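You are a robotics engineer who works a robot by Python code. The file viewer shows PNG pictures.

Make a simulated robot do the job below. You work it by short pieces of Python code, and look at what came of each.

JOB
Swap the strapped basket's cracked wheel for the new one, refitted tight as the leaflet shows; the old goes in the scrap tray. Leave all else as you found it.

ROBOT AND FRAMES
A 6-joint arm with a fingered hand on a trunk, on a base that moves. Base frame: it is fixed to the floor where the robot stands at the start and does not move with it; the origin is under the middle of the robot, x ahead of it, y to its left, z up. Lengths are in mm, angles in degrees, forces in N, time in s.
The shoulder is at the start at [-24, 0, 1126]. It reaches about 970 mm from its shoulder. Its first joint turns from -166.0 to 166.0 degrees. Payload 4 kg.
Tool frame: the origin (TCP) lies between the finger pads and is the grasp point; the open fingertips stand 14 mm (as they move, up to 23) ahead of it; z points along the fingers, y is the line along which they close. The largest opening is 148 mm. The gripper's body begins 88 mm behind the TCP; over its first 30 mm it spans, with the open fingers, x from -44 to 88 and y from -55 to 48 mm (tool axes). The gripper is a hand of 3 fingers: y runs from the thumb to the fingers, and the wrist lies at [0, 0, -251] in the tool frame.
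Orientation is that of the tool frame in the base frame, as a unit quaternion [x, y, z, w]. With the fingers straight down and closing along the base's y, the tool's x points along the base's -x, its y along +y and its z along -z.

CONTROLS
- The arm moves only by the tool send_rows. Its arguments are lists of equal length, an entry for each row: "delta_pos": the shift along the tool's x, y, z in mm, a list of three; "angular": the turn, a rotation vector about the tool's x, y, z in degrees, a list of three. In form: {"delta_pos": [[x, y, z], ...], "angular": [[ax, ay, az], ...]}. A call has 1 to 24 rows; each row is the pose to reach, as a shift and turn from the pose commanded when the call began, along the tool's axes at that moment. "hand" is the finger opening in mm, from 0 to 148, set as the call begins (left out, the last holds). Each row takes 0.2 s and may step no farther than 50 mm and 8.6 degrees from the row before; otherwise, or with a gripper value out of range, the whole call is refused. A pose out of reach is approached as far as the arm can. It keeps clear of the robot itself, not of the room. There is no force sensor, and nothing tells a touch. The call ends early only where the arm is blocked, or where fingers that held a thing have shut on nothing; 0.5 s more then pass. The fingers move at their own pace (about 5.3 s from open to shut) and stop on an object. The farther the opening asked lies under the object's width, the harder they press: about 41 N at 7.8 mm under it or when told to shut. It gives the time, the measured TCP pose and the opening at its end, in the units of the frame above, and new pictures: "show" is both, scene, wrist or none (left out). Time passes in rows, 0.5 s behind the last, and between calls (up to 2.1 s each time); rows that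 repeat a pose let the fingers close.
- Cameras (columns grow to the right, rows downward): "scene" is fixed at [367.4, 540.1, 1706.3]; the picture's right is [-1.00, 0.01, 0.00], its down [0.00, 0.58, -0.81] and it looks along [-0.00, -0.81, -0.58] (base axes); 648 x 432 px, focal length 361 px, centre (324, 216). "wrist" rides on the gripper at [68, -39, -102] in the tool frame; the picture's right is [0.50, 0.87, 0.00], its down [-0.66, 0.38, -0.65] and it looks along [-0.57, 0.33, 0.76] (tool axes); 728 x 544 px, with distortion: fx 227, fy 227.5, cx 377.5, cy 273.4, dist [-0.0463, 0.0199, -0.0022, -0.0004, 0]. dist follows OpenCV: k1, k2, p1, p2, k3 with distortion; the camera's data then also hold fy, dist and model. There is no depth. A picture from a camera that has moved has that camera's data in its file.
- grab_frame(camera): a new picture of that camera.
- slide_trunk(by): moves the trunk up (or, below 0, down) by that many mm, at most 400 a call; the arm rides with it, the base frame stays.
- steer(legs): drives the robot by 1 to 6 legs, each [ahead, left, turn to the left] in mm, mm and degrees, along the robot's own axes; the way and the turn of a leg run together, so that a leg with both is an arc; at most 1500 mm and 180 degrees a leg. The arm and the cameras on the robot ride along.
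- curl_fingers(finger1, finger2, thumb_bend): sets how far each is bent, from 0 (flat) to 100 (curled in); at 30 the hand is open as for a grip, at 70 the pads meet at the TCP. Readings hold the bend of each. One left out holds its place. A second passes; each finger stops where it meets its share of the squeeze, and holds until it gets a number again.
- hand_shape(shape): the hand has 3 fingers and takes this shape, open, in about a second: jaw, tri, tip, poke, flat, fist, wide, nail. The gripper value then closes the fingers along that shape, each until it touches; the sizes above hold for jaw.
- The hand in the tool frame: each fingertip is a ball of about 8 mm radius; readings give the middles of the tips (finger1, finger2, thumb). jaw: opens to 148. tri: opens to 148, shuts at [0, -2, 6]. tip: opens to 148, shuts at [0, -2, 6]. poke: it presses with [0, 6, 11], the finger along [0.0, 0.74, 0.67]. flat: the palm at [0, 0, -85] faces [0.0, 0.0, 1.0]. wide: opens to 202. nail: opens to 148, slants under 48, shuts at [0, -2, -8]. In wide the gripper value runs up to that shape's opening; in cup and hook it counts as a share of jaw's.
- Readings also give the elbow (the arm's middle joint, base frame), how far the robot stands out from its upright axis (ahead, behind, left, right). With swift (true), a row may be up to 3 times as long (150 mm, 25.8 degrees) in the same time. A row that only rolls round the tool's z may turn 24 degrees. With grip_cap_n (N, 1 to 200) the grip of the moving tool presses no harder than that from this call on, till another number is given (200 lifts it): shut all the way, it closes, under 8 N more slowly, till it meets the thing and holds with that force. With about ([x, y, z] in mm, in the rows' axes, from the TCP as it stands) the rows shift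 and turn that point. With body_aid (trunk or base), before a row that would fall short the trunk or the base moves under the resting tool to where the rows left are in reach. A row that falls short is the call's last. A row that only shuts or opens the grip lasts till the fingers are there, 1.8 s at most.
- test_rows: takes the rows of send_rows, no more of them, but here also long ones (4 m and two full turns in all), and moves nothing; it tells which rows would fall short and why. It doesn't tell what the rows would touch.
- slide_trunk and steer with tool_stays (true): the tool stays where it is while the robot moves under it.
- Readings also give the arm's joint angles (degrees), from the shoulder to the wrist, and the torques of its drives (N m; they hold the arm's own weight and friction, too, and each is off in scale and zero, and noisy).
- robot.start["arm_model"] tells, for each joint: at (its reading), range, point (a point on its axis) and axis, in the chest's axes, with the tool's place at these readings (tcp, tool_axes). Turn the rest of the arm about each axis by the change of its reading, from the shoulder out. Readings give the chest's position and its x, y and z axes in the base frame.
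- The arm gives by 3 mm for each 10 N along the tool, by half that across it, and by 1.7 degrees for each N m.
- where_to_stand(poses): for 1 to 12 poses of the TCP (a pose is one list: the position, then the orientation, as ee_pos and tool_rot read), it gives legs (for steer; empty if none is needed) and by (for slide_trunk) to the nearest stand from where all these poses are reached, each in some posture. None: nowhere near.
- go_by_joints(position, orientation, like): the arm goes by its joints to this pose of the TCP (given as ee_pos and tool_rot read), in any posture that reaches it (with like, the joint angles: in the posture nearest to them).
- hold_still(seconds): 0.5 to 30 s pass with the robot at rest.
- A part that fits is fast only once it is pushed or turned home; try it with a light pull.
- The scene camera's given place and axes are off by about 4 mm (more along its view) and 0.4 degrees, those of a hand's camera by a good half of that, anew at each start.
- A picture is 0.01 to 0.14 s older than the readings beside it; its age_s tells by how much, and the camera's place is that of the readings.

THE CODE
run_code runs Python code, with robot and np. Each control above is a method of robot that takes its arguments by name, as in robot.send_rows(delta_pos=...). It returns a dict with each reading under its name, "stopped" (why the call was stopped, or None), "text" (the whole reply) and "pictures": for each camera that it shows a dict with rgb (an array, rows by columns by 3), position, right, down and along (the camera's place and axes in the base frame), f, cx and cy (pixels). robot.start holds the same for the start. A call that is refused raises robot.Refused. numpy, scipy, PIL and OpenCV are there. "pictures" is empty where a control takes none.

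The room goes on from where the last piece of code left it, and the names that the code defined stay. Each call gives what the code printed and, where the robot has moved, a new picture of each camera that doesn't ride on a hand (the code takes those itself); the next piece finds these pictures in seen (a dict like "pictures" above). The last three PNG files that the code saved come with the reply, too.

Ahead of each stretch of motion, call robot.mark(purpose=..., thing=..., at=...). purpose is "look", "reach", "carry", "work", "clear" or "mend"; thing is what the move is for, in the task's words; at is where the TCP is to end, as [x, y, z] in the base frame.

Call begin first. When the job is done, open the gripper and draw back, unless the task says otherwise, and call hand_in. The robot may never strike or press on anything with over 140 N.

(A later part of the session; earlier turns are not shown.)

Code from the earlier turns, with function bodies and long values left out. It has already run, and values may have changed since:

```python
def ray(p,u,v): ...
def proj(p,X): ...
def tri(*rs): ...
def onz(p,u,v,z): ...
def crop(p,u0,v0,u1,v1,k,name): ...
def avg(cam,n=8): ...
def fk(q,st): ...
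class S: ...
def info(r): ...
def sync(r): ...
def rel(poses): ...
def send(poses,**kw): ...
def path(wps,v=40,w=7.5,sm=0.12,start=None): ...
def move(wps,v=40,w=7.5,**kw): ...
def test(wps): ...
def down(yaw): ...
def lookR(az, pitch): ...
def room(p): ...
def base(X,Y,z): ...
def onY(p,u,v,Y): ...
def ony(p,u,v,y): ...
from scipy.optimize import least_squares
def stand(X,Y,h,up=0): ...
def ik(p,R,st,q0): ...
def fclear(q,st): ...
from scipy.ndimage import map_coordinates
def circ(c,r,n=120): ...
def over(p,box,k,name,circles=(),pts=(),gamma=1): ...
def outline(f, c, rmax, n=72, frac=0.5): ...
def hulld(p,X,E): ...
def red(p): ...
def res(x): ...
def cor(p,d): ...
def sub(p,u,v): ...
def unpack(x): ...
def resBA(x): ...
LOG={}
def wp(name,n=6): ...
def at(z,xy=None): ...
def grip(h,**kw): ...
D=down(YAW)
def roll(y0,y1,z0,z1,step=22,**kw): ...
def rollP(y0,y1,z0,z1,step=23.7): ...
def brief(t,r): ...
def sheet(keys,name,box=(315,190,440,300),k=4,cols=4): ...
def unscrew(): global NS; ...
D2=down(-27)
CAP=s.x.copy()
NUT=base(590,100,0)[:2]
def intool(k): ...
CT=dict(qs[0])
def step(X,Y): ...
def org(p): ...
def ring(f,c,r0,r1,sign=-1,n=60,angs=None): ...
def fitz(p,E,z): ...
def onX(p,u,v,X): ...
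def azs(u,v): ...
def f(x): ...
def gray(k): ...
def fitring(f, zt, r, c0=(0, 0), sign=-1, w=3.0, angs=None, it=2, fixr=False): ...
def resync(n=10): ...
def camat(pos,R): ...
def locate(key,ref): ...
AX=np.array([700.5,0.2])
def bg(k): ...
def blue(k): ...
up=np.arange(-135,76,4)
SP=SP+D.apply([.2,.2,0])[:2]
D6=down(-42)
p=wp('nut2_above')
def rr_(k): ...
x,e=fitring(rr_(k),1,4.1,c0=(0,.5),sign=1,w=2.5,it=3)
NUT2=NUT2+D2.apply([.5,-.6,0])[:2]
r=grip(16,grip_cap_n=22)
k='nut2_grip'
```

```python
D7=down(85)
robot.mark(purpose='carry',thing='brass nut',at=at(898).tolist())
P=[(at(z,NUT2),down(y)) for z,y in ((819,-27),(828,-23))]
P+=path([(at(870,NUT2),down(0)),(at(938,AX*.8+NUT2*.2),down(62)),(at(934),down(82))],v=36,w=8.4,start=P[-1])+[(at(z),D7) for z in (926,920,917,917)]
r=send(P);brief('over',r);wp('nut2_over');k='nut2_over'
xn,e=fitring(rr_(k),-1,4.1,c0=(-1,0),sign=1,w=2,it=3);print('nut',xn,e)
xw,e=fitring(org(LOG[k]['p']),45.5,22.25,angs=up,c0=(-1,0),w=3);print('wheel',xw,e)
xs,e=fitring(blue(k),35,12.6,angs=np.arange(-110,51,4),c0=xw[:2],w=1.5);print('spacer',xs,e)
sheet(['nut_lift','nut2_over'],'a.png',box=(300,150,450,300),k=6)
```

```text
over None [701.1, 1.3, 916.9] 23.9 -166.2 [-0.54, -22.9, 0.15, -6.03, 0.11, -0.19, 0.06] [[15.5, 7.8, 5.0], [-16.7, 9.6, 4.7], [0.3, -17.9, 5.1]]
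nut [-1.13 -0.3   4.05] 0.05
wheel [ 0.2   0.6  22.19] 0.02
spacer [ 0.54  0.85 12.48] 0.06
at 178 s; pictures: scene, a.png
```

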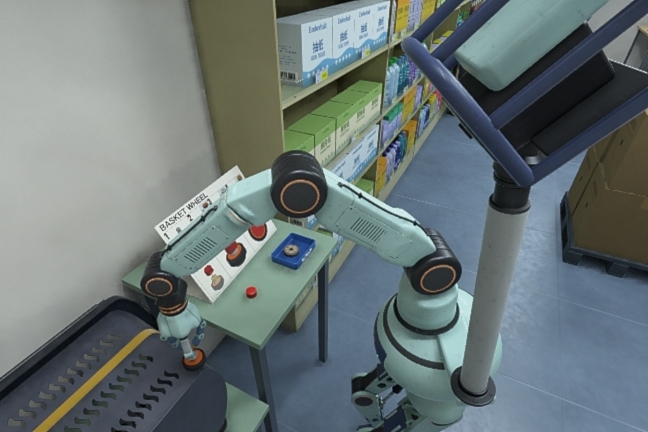

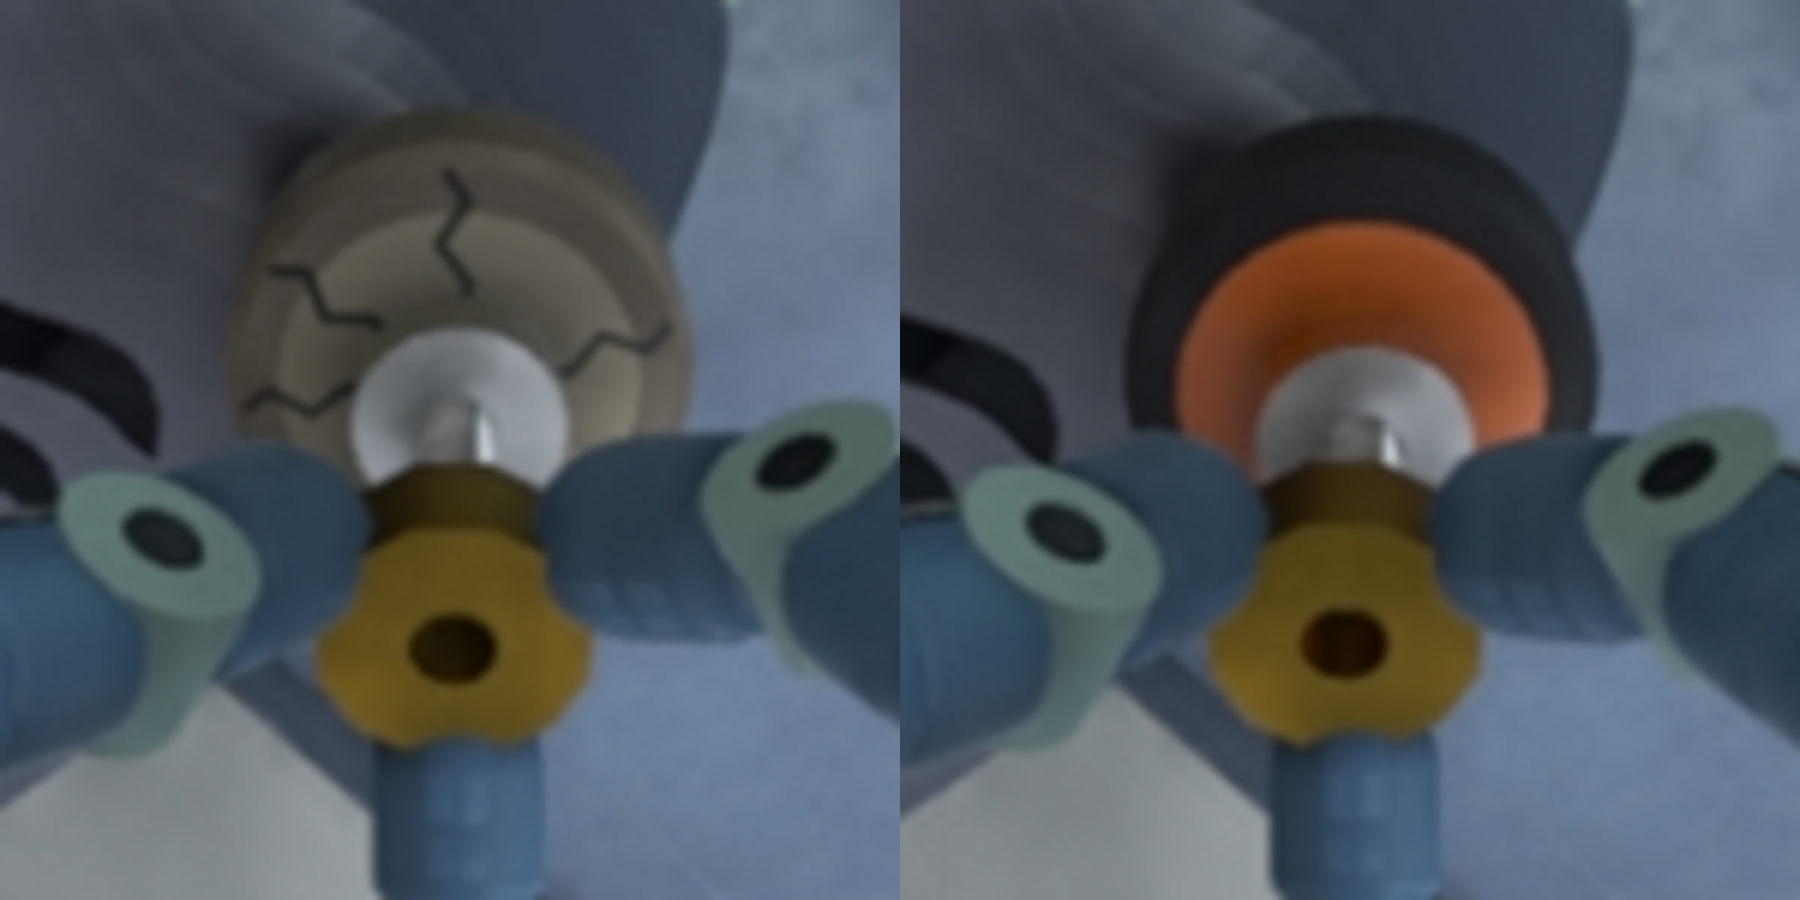

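```python
NP=AX+D7.apply([1.15,.85,0])[:2];print(NP)
r=send([(at(z,NP),D7) for z in (916,914.5,913,911.5,910,909)]);brief('in',r);wp('nut2_in');keys=['nut2_in']
if r['joint torques'][1]<-21:
    r=send([(at(z,NP),D7) for z in (906,902.5,899.5,897.5,896.5)]);brief('in2',r);wp('nut2_in2');keys.append('nut2_in2')
sheet(keys+['t4'],'a.png',box=(325,180,425,290),k=6)
```

```text
[699.5530054   -0.87154152]
in None [699.1, -0.5, 909.4] 23.9 -166.2 [-0.88, -22.53, 0.11, -6.27, 0.03, -0.12, 0.04] [[15.5, 7.8, 5.0], [-16.7, 9.6, 4.7], [0.3, -17.9, 5.1]]
in2 None [700.4, -1.1, 899.4] 23.9 -166.2 [-1.08, -20.03, 0.22, -4.12, 0.14, 0.39, 0.04] [[15.5, 8.5, 4.9], [-16.7, 9.6, 4.7], [0.3, -17.9, 5.1]]
at 181 s; pictures: scene, a.png
```

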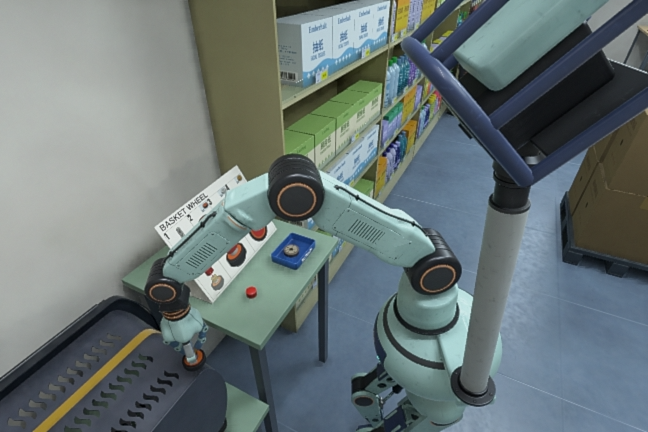

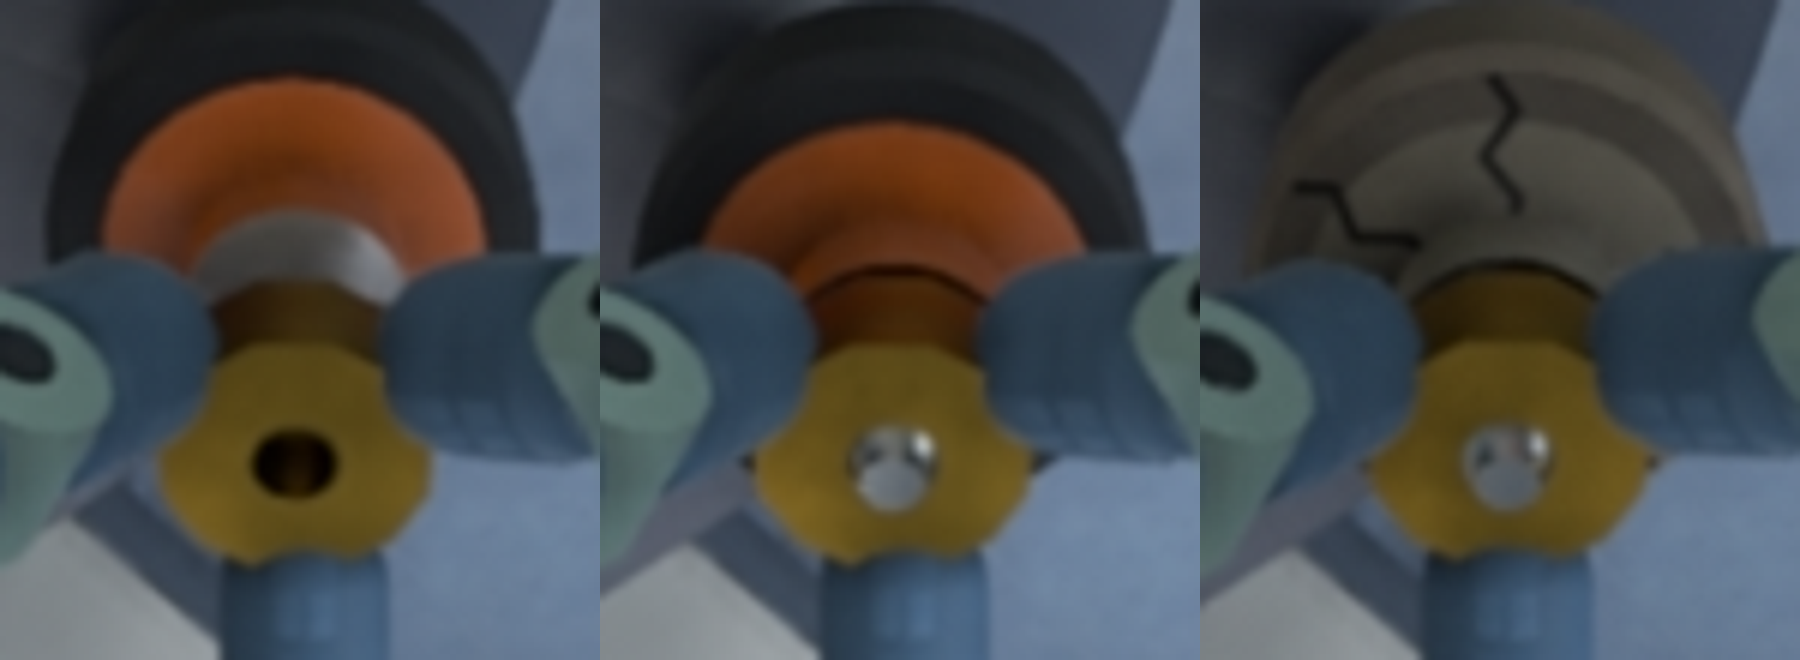

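```python
AX=np.array([700.3,-0.3])
robot.mark(purpose='work',thing='brass nut',at=at(892.5).tolist())
P=[(p_-R_.apply([-.45,-.6,0]),R_) for p_,R_ in rollP(85,-245,896.3,895,step=22.1)]
r=send(P,grip_cap_n=30);brief('T1',r);wp('T1')
sheet(['nut2_in2','T1','o4','o3','o2','nut_open'],'a.png',box=(335,205,415,285),k=7,cols=3)
```

```text
T1 None [699.9, -0.5, 897.2] 23.9 163.6 [-1.3, -19.54, 0.16, -3.66, 0.16, 0.42, 0.06] [[13.7, 8.9, 5.3], [-16.7, 9.6, 4.7], [0.3, -17.9, 5.1]]
at 184 s; pictures: scene, a.png
```

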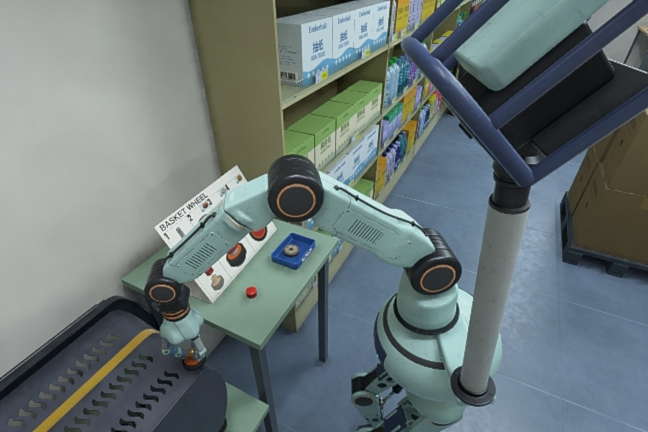

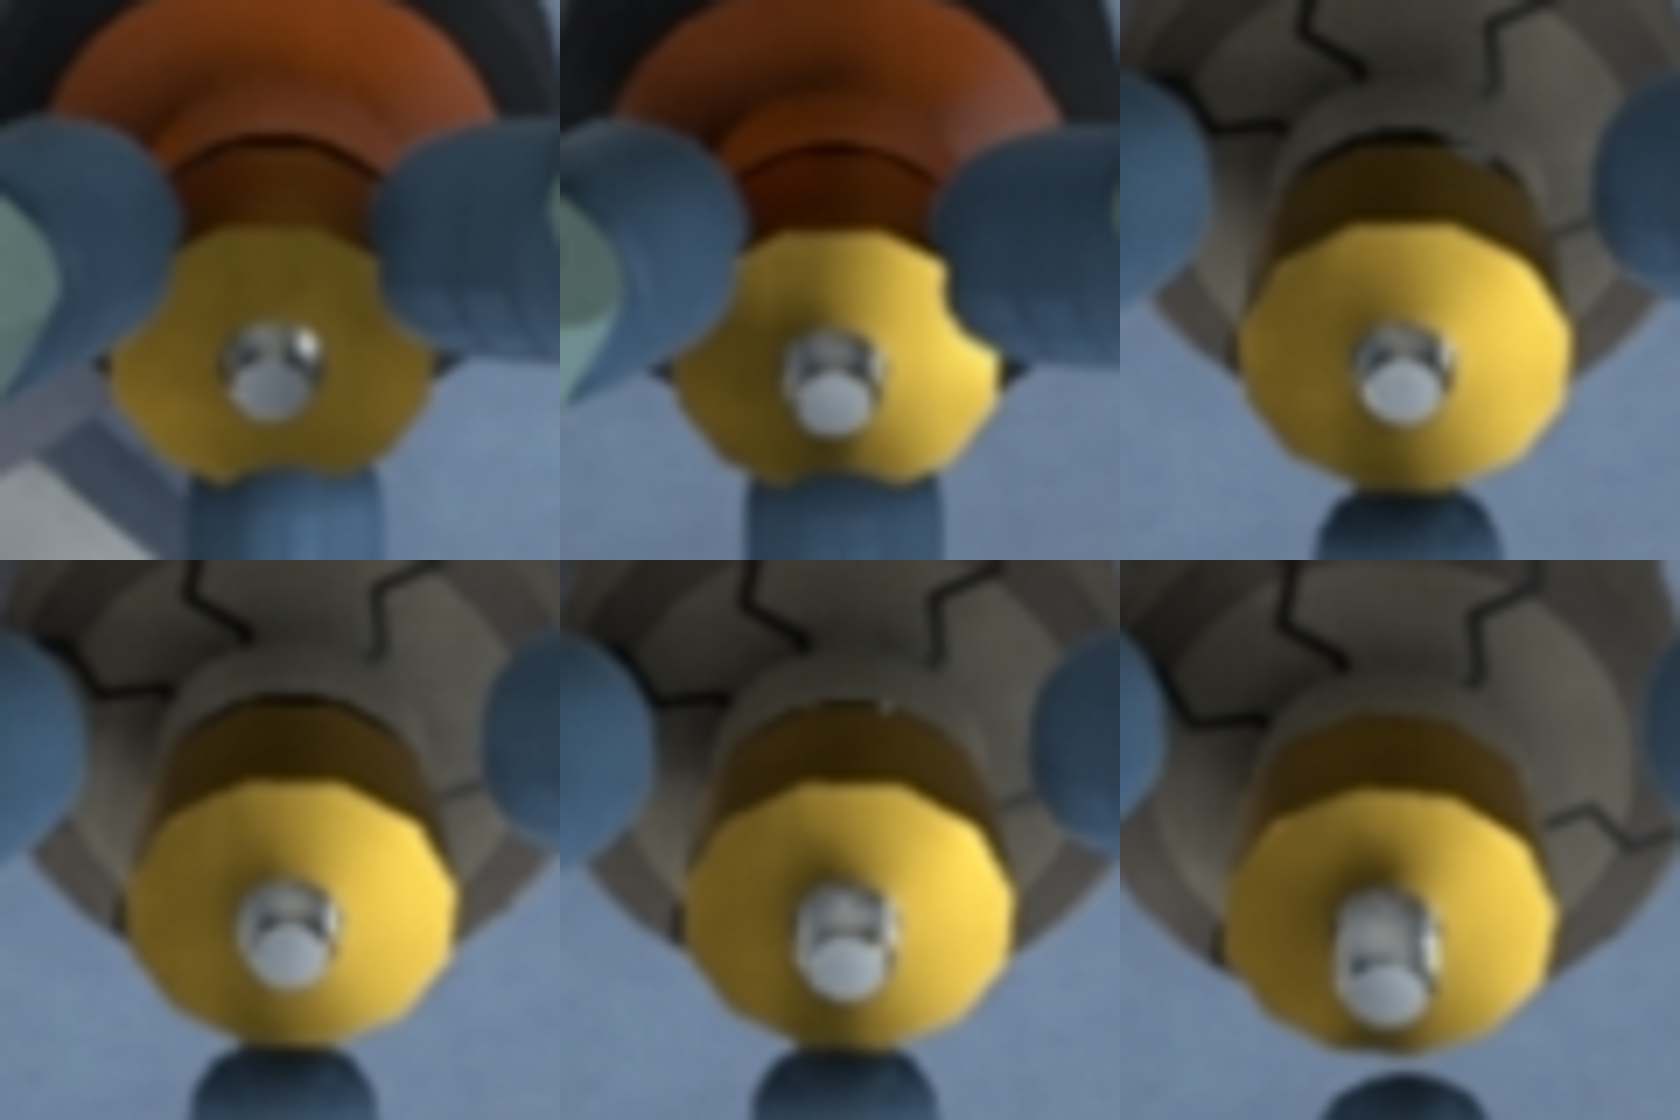

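```python
def regrip(z,y_from,y_to=85,cap=30,tag=''):
    r=send([(at(z),down(y_from))]*2+rollP(y_from,y_to,z,z),hand=37);brief('back',r);wp('O'+tag,3)
    assert r['stopped'] is None and r['grip_width']>32
    r=grip(15,grip_cap_n=cap);brief('grip',r);wp('G'+tag,3);return r
keys=[]
for i,z in ((2,896.0),(3,894.8)):
    regrip(z,-245,tag=str(i))
    r=send(rollP(85,-245,z-.5,z-2.2));brief(f'T{i}',r);wp(f'T{i}',3);keys+=[f'O{i}',f'T{i}']
    if r['stopped'] or abs(r['joint torques'][6])>.15: break
sheet(keys+['o1','nut_grip'],'a.png',box=(335,205,415,285),k=7,cols=3)
```

```text
back None [699.4, -1.2, 896.3] 36.7 -166.3 [-0.75, -22.16, 0.12, -6.17, 0.04, -0.12, 0.06] [[23.2, 12.8, 5.6], [-23.8, 13.4, 6.0], [-1.0, -27.6, 6.0]]
grip None [700.8, -0.2, 896.7] 27.7 -166.0 [-0.53, -22.93, 0.11, -6.42, 0.01, 0.16, 0.01] [[15.0, 8.5, 4.3], [-14.0, 8.6, 3.8], [-0.3, -16.2, 3.3]]
T2 None [700.9, -0.6, 894.1] 27.7 164.0 [-0.57, -21.61, 0.15, -5.79, -0.08, 0.15, 0.01] [[14.3, 8.6, 2.4], [-15.7, 8.2, 3.9], [-0.3, -16.2, 3.3]]
back None [699.2, -0.2, 896.1] 36.8 -166.2 [-1.19, -22.53, 0.15, -6.0, -0.04, -0.11, 0.05] [[22.4, 12.9, 5.6], [-22.1, 13.1, 5.8], [0.7, -25.8, 6.3]]
grip None [701.1, 0.8, 893.3] 28.2 -166.1 [-0.68, -23.39, 0.13, -6.34, -0.01, -0.06, 0.07] [[15.0, 9.3, 4.2], [-15.1, 8.5, 3.9], [0.4, -18.1, 4.1]]
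T3 None [699.3, 0.4, 892.2] 28.1 164.1 [0.08, -22.15, 0.28, -4.42, -0.37, 0.53, 0.1] [[15.2, 9.3, 3.4], [-15.6, 8.2, 3.2], [0.1, -16.6, 4.2]]
at 201 s; pictures: scene, a.png
```

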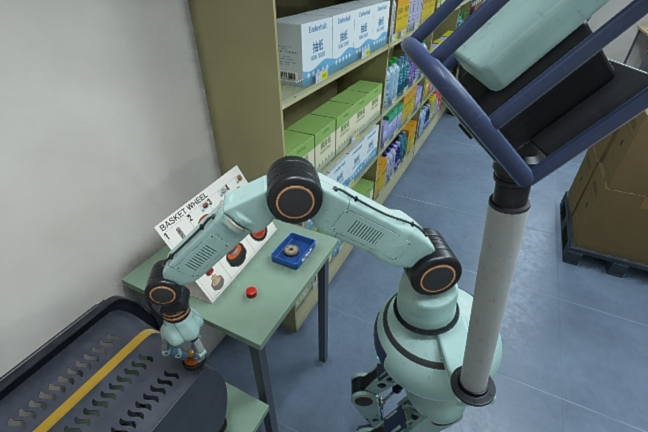

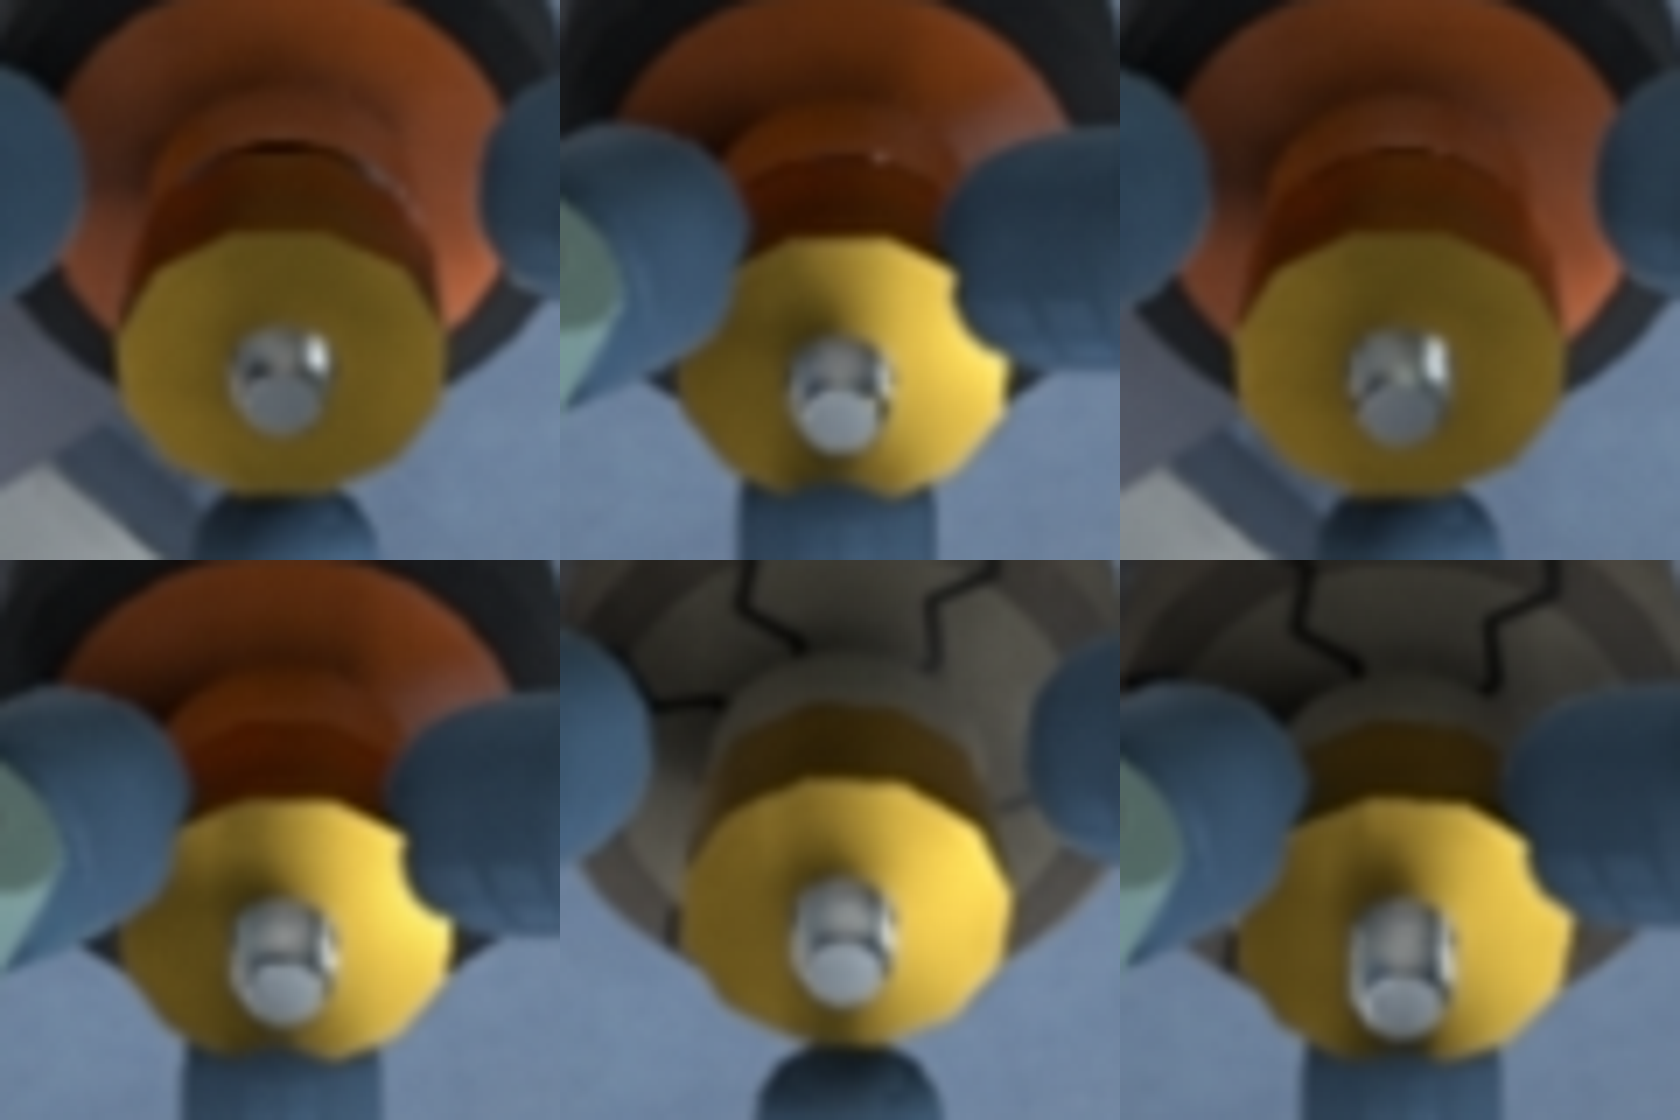

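```python
regrip(893.6,-245,cap=38,tag='4')
keys=['G4'];y0=85
for y1 in (-130,-200,-245):
    zf=lambda y:893.2-1.5*(85-y)/330
    r=send(rollP(y0,y1,zf(y0),zf(y1)));brief(f'T4 {y1}',r);wp(f'T4_{y1}',3);keys.append(f'T4_{y1}');y0=y1
    if r['stopped'] or abs(r['joint torques'][6])>.2: break
sheet(keys+['nut_grip'],'a.png',box=(335,205,415,285),k=7,cols=3)
```

```text
back None [699.7, -0.8, 894.2] 36.4 -166.2 [-0.79, -22.12, 0.19, -6.14, 0.12, -0.11, 0.05] [[23.4, 13.1, 6.0], [-22.4, 12.2, 4.5], [0.7, -25.9, 6.3]]
grip None [699.9, -0.7, 892.4] 27.7 -165.9 [-1.33, -22.66, 0.01, -6.03, 0.26, 0.41, -0.01] [[14.8, 8.9, 3.4], [-15.9, 9.2, 3.8], [-0.7, -17.5, 4.1]]
T4 -130 None [700.6, -0.1, 891.2] 27.8 49.5 [0.98, -22.81, 0.19, -5.87, -0.41, -0.16, 0.09] [[14.8, 8.9, 3.4], [-15.0, 9.7, 2.5], [-0.7, -17.5, 4.1]]
T4 -200 None [701.9, 0.4, 892.5] 27.8 119.2 [0.8, -22.59, 0.14, -5.98, -0.47, -0.04, 0.09] [[14.8, 8.9, 3.4], [-14.7, 9.7, 3.6], [-0.7, -17.5, 4.1]]
T4 -245 None [702.0, 0.2, 892.4] 27.8 164.2 [-0.74, -21.62, 0.06, -5.22, -0.06, 0.48, 0.06] [[14.8, 8.9, 3.4], [-15.3, 9.1, 3.5], [-0.7, -17.5, 4.1]]
at 210 s; pictures: scene, a.png
```

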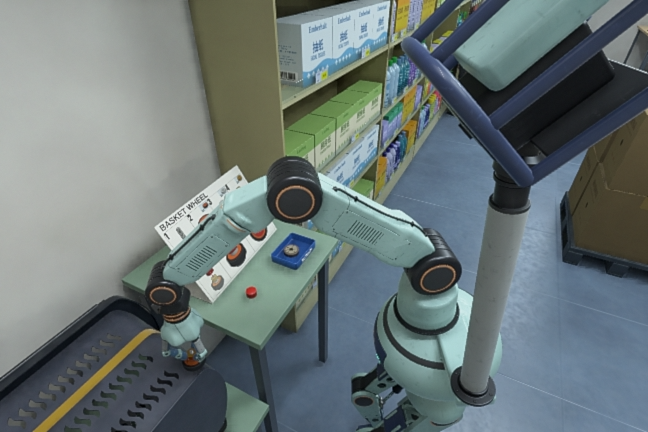

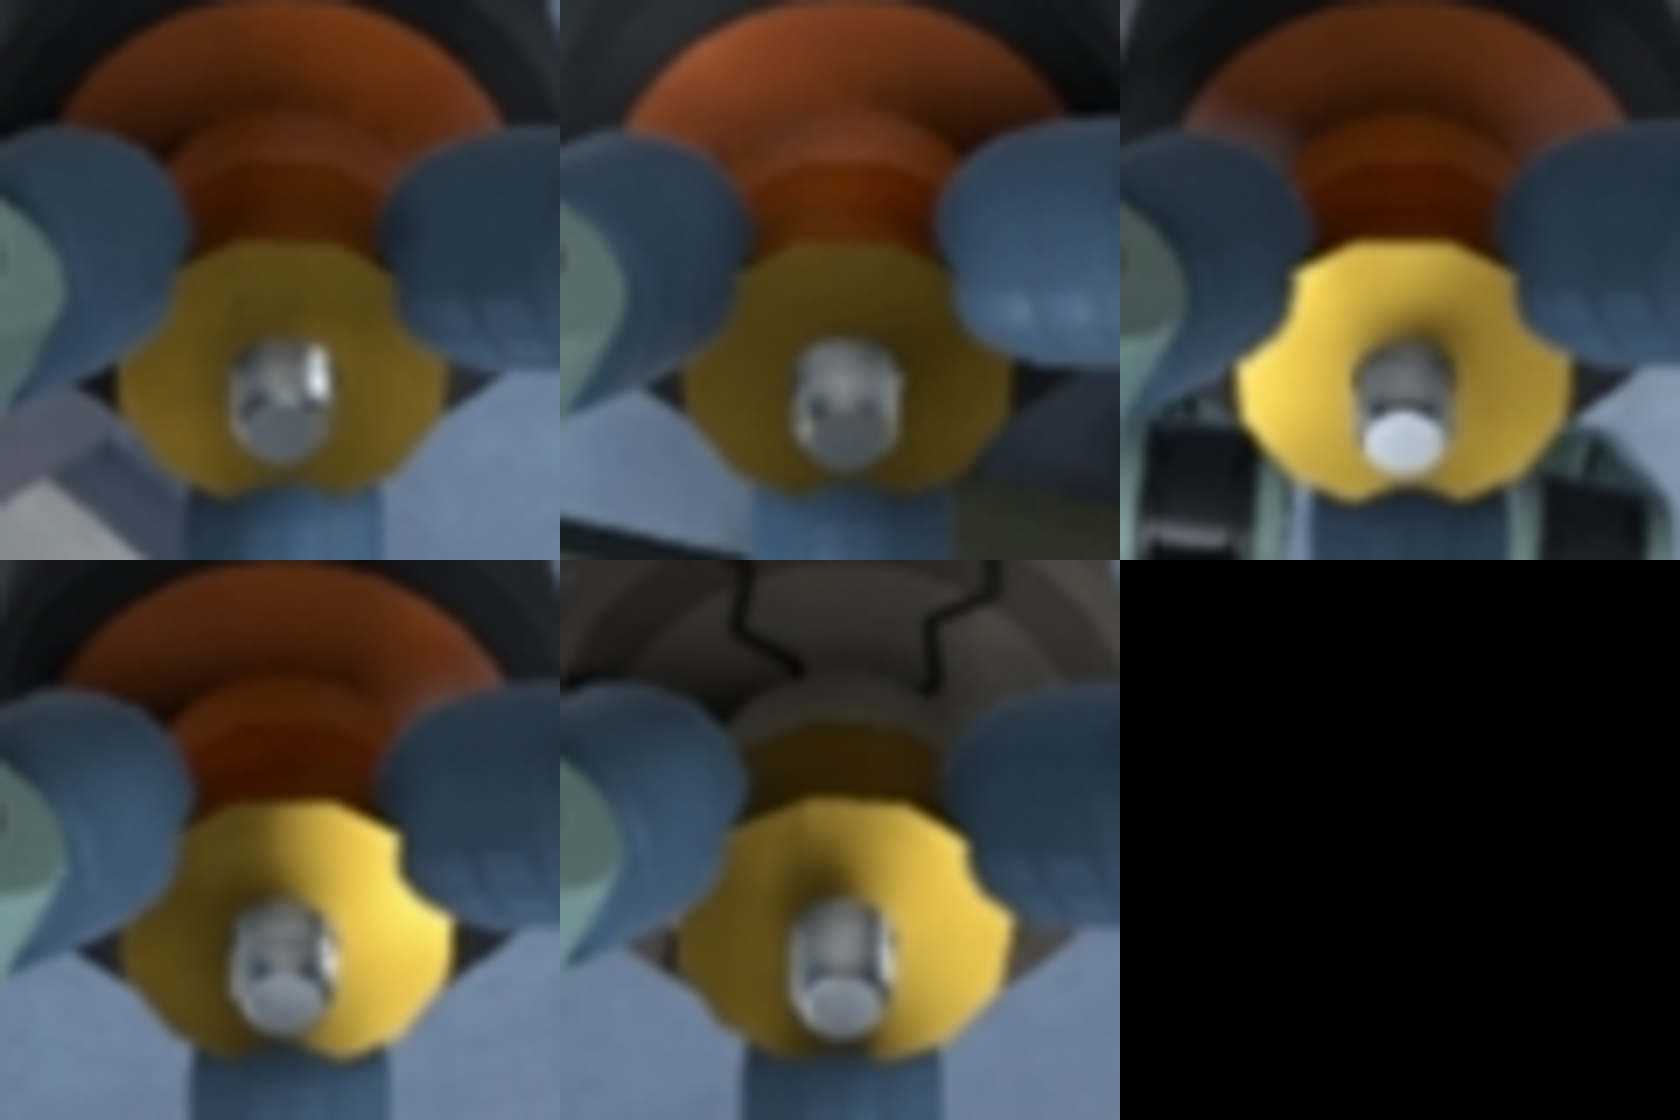

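```python
AX=np.array([700.5,0.0])
regrip(892.5,-245,y_to=-65,cap=41,tag='5')
keys=['G5'];y0=-65
for y1 in range(-95,-246,-30):
    r=send(rollP(y0,y1,892,892));brief(f'T5 {y1}',r);print('   lag',round(-81-y1-r['joint angles'][6],1));wp(f'T5_{y1}',3);keys.append(f'T5_{y1}');y0=y1
    if r['stopped'] or abs(r['joint torques'][6])>.2: break
sheet(keys,'a.png',box=(325,195,425,295),k=5,cols=3)
```

```text
back None [700.5, 0.3, 892.3] 36.2 -16.0 [-1.14, -22.33, 0.03, -6.09, -0.01, 0.02, 0.05] [[22.9, 13.1, 6.4], [-21.7, 12.7, 5.8], [-0.1, -26.2, 5.6]]
grip None [698.9, -0.8, 891.7] 23.9 -15.7 [-1.0, -24.67, 0.13, -7.31, 0.18, -0.66, 0.03] [[15.4, 8.9, 4.5], [-15.5, 9.5, 5.1], [0.1, -16.5, 4.8]]
T5 -95 None [698.9, -0.7, 891.6] 23.9 13.9 [-0.53, -24.85, 0.1, -8.15, 0.04, -0.92, 0.06] [[16.1, 9.1, 3.8], [-15.5, 9.5, 5.1], [0.1, -16.5, 4.8]]
   lag 0.1
T5 -125 None [698.8, -0.3, 891.5] 23.9 43.8 [-0.62, -24.96, -0.02, -7.97, 0.0, -0.97, 0.1] [[16.1, 9.1, 3.8], [-15.5, 9.5, 5.1], [0.1, -16.5, 4.8]]
   lag 0.2
T5 -155 None [698.7, 0.7, 890.9] 23.9 74.0 [0.85, -26.58, 0.2, -8.09, -0.31, -0.53, 0.02] [[14.8, 8.8, 3.9], [-15.5, 9.5, 5.1], [0.1, -16.5, 4.8]]
   lag 0.0
T5 -185 None [699.6, 1.5, 891.4] 23.9 103.6 [-0.16, -26.39, 0.14, -8.48, -0.3, -0.56, 0.04] [[13.6, 9.7, 4.1], [-15.8, 8.2, 4.3], [0.1, -16.5, 4.8]]
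   lag 0.4
T5 -215 None [699.3, 1.6, 891.3] 23.9 133.7 [-0.29, -26.33, 0.24, -8.24, -0.25, -0.6, 0.12] [[15.9, 8.4, 4.8], [-15.4, 8.2, 4.2], [0.1, -16.5, 4.8]]
   lag 0.3
T5 -245 None [700.2, 2.8, 891.3] 23.5 163.5 [2.82, -27.06, 0.19, -8.98, -0.99, -0.97, 0.32] [[19.4, 5.0, 3.6], [-11.3, 12.8, 3.7], [0.1, -17.5, 4.8]]
   lag 0.5
at 219 s; pictures: scene, a.png
```

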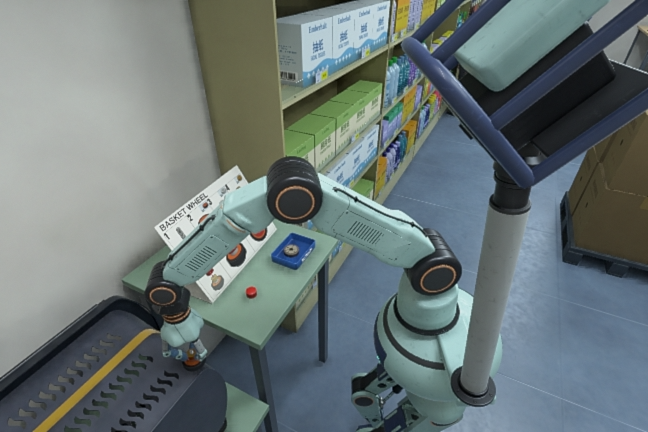

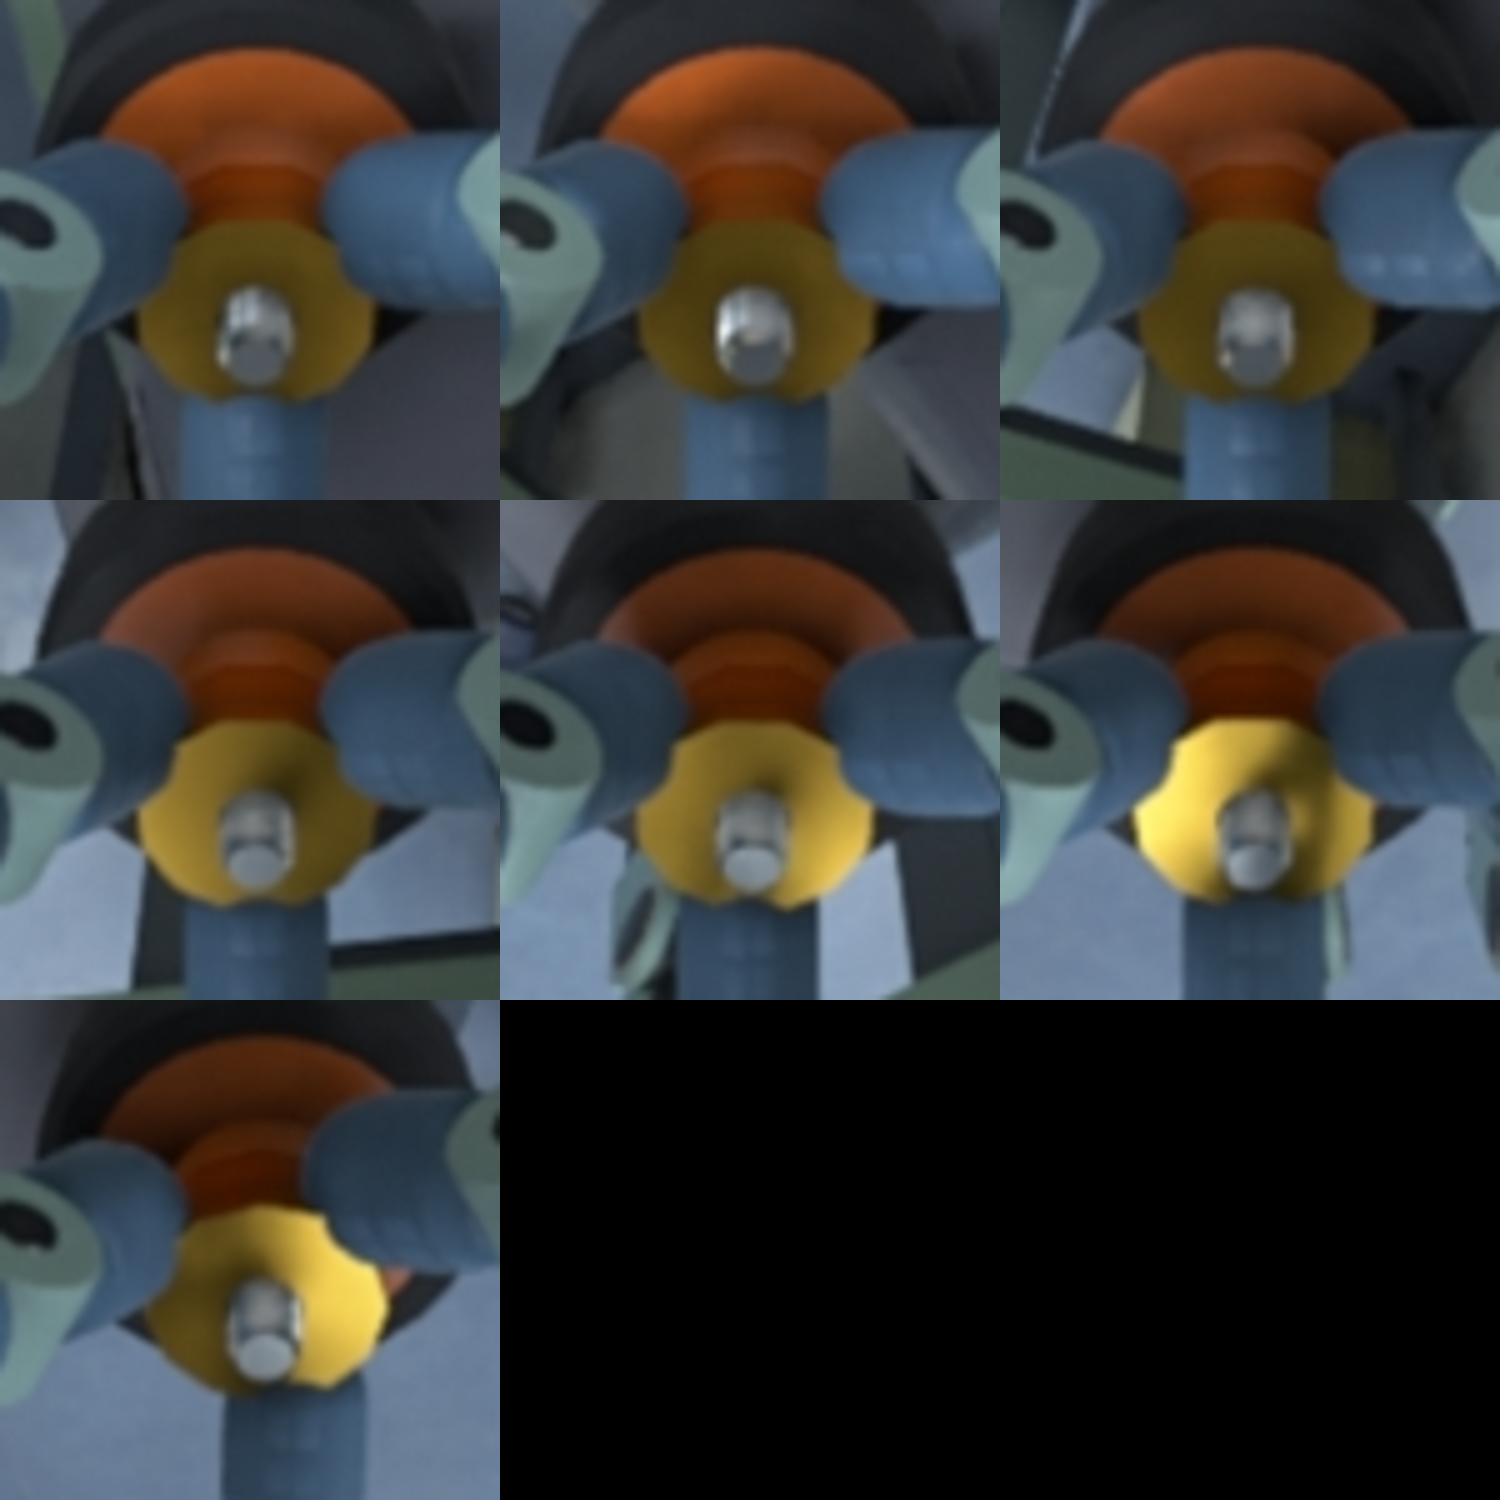

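```python
def nutangle(k,zt=-2.3):
    # phase of the 12 corners, in the base frame, modulo 30 degrees
    a=LOG[k]['p']['rgb'].astype(float);f=a[...,1]-a[...,2]
    from scipy.ndimage import gaussian_filter1d
    x,_=fitring(f,zt,13.1,c0=(-.8,.3),w=2);T=np.radians(np.arange(0,360,2));rr=np.arange(11.8,14.6,.02);R_=[]
    for t in T:
        uv=proj(CT,np.stack([x[0]+rr*np.cos(t),x[1]+rr*np.sin(t),0*rr+zt],1));R_.append(rr[np.argmin(gaussian_filter1d(map_coordinates(f,[uv[:,1],uv[:,0]],order=1),15,order=1,mode='nearest'))])
    R_=np.array(R_);R_=np.clip(R_-gaussian_filter1d(R_,8,mode='wrap'),-.35,.35);c=np.mean(R_*np.exp(12j*T));t=np.angle(c)/12
    d=LOG[k]['cmd'][1].apply([np.cos(t),np.sin(t),0]);return round(np.degrees(np.arctan2(d[1],d[0]))%30,1),round(abs(c),3)
regrip(892.3,-245,y_to=-142,cap=45,tag='6')
keys=['O6','G6'];y0=-142
for y1 in (-157,-169):
    r=send(rollP(y0,y1,891.8,891.8,step=8));brief(f'T6 {y1}',r);wp(f'T6_{y1}',3);keys.append(f'T6_{y1}');y0=y1
    if r['stopped'] or abs(r['joint torques'][6])>.5: break
print([(k,nutangle(k)) for k in ('nut_open','o1','O4','O5','O6')])
sheet(keys,'a.png',box=(325,195,425,295),k=7,cols=2)
```

```text
back None [700.7, -0.1, 892.5] 36.7 61.4 [-0.63, -22.61, 0.03, -5.97, 0.07, -0.14, 0.05] [[23.0, 12.8, 6.3], [-22.3, 13.2, 6.1], [-0.2, -26.2, 6.1]]
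grip None [700.2, 0.1, 890.9] 23.9 61.4 [-0.16, -25.07, 0.11, -7.53, -0.2, -0.63, 0.12] [[14.4, 8.4, 5.5], [-14.2, 9.0, 3.4], [-0.1, -17.0, 5.4]]
T6 -157 None [699.9, 0.2, 890.8] 23.5 76.2 [-0.09, -24.22, 0.04, -7.76, -0.09, -0.53, 0.08] [[17.3, 4.8, 4.0], [-11.8, 12.9, 4.2], [-0.1, -17.0, 5.4]]
T6 -169 None [701.6, -1.0, 891.2] 23.4 87.5 [0.41, -24.48, 0.11, -6.27, 0.02, 0.76, 0.3] [[16.7, 3.8, 3.7], [-12.9, 13.5, 3.8], [0.2, -16.7, 3.8]]
[('nut_open', (np.float64(4.0), np.float64(0.071))), ('o1', (np.float64(5.9), np.float64(0.068))), ('O4', (np.float64(8.5), np.float64(0.073))), ('O5', (np.float64(10.5), np.float64(0.069))), ('O6', (np.float64(27.9), np.float64(0.045)))]
at 226 s; pictures: scene, a.png
```

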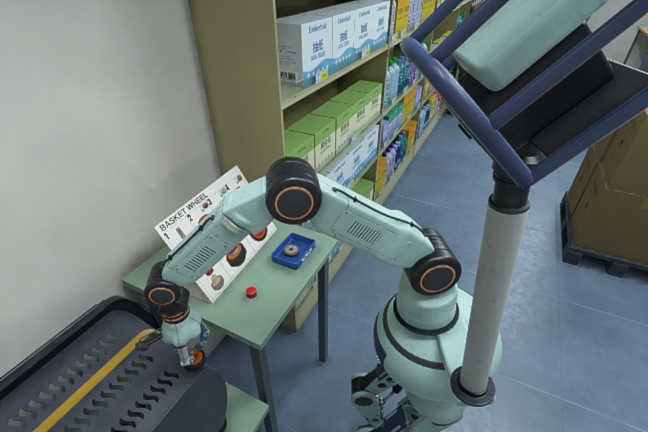

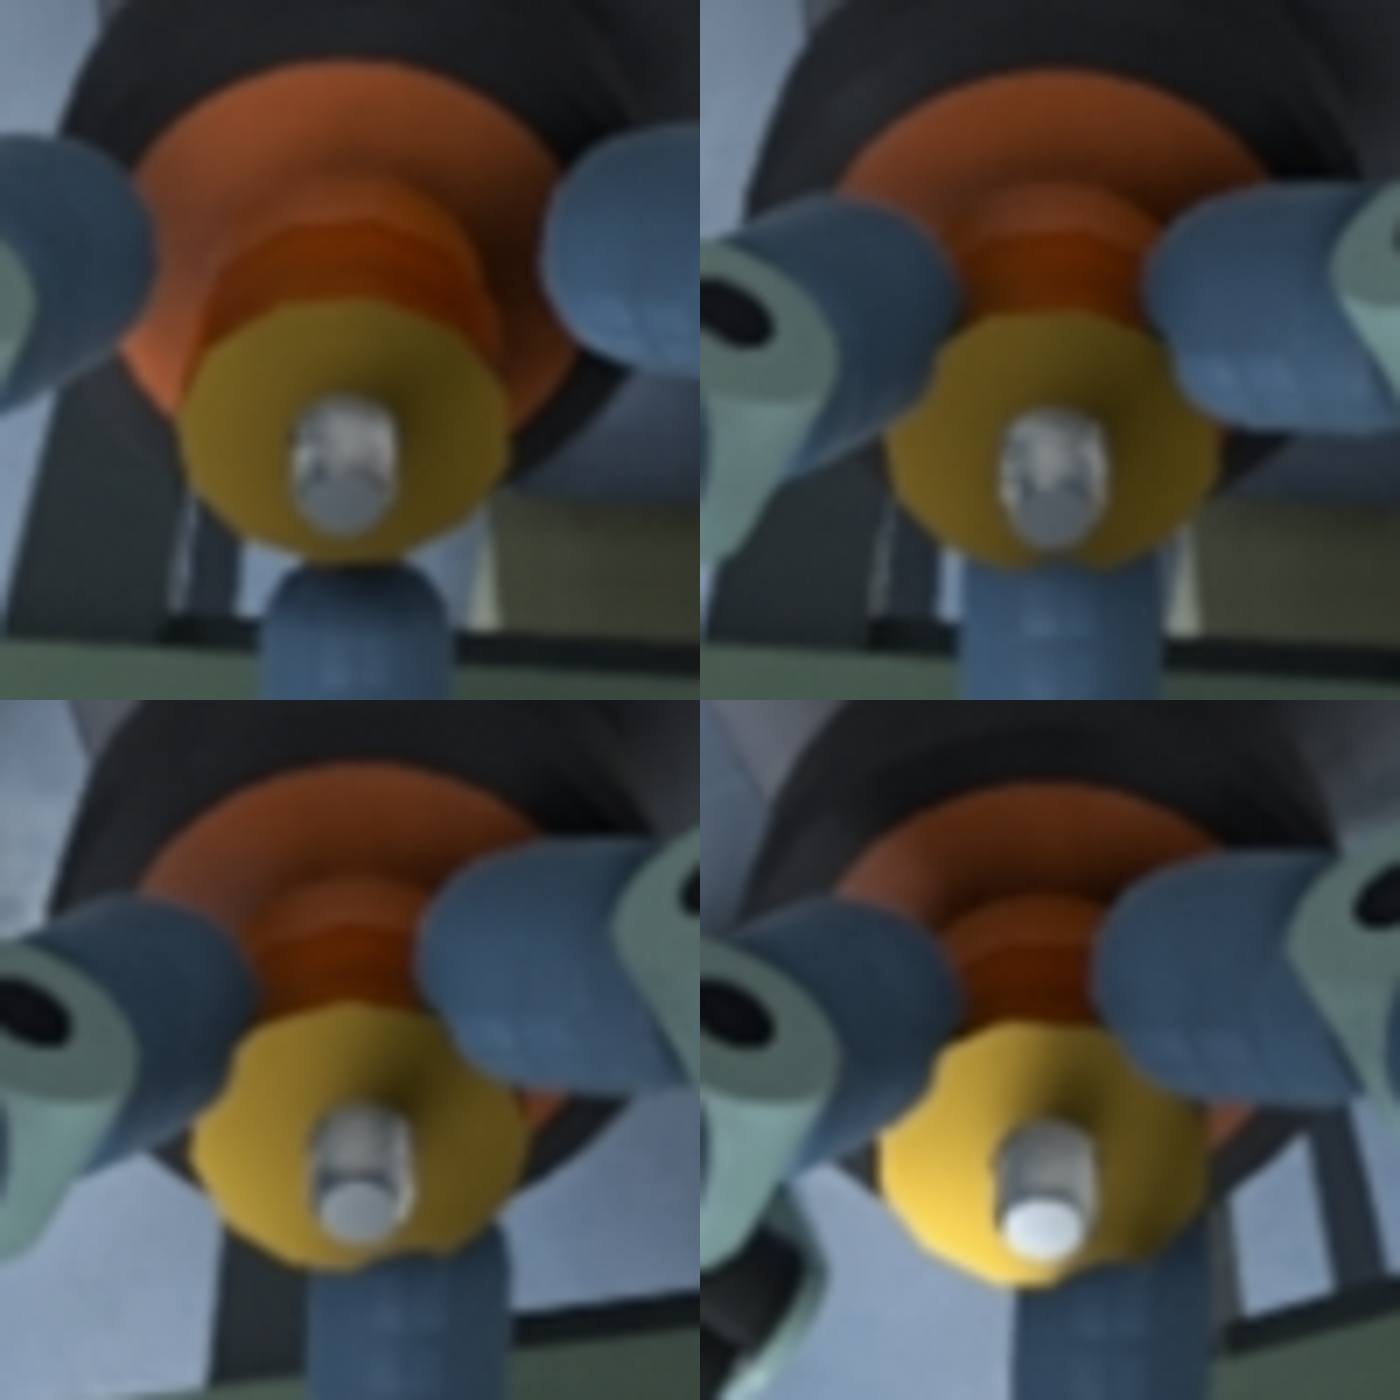

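```python
robot.mark(purpose='clear',thing='brass nut',at=at(925).tolist())
r=grip(42);brief('rel',r);wp('O7');print(nutangle('O7'),nutangle('O6'));assert r['grip_width']>34
dd=(nutangle('O6')[0]-nutangle('O7')[0]+15)%30-15;print('turned by',dd);keys=['O7']
if abs(dd)<6:
    CAP2=CAP.copy()
    robot.mark(purpose='reach',thing='red cap',at=at(818,CAP2).round().tolist())
    P=[(at(z),down(y)) for z,y in ((898,-169),(910,-165),(926,-159))]
    P+=path([(at(942,AX*.85+CAP2*.15),down(-152)),(at(880,CAP2),D),(at(852,CAP2),D)],v=38,start=P[-1])
    r=send(P,hand=54);brief('above',r);wp('cap2_above');keys.append('cap2_above')
    def capfit(k,zt,free=False):
        c0=proj(CT,[-.8,.3,zt+6])[0];E=outline(red(LOG[k]['p']),c0,55)
        s=least_squares(lambda x:np.r_[hulld(CT,np.r_[circ([x[0],x[1],x[2]],17.76),circ([x[0],x[1],x[2]+20.7],17.76)],E),(x[2]-zt)*(.01 if free else 20)],[-.8,.3,zt],loss='soft_l1',f_scale=.3)
        return s.x.round(2),np.median(abs(s.fun)).round(2)
    print(capfit('cap_open',-7),capfit('cap_rel',-7.3),capfit('cap2_above',29),capfit('cap2_above',29,True))
sheet(keys,'a.png',box=(300,150,450,300),k=6)
```

```text
rel None [700.5, -1.2, 891.1] 42.6 88.0 [-0.87, -22.76, 0.27, -5.78, 0.09, -0.11, 0.03] [[24.9, 14.5, 6.0], [-25.7, 14.2, 6.2], [-0.1, -29.2, 5.0]]
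(np.float64(23.4), np.float64(0.06)) (np.float64(27.9), np.float64(0.045))
turned by 4.5
above None [600.8, -274.7, 851.0] 54.6 31.3 [0.13, -21.12, -0.04, -4.65, 0.01, -0.1, 0.04] [[29.9, 17.5, 5.4], [-31.6, 17.6, 6.1], [-0.4, -34.9, 6.4]]
(array([ 0.29, -0.32, -6.99]), np.float64(0.13)) (array([-0.57, -0.32, -7.29]), np.float64(0.27)) (array([ 2.1 ,  0.69, 29.01]), np.float64(0.72)) (array([-0.25,  1.9 , 33.49]), np.float64(0.24))
at 231 s; pictures: scene, a.png
```

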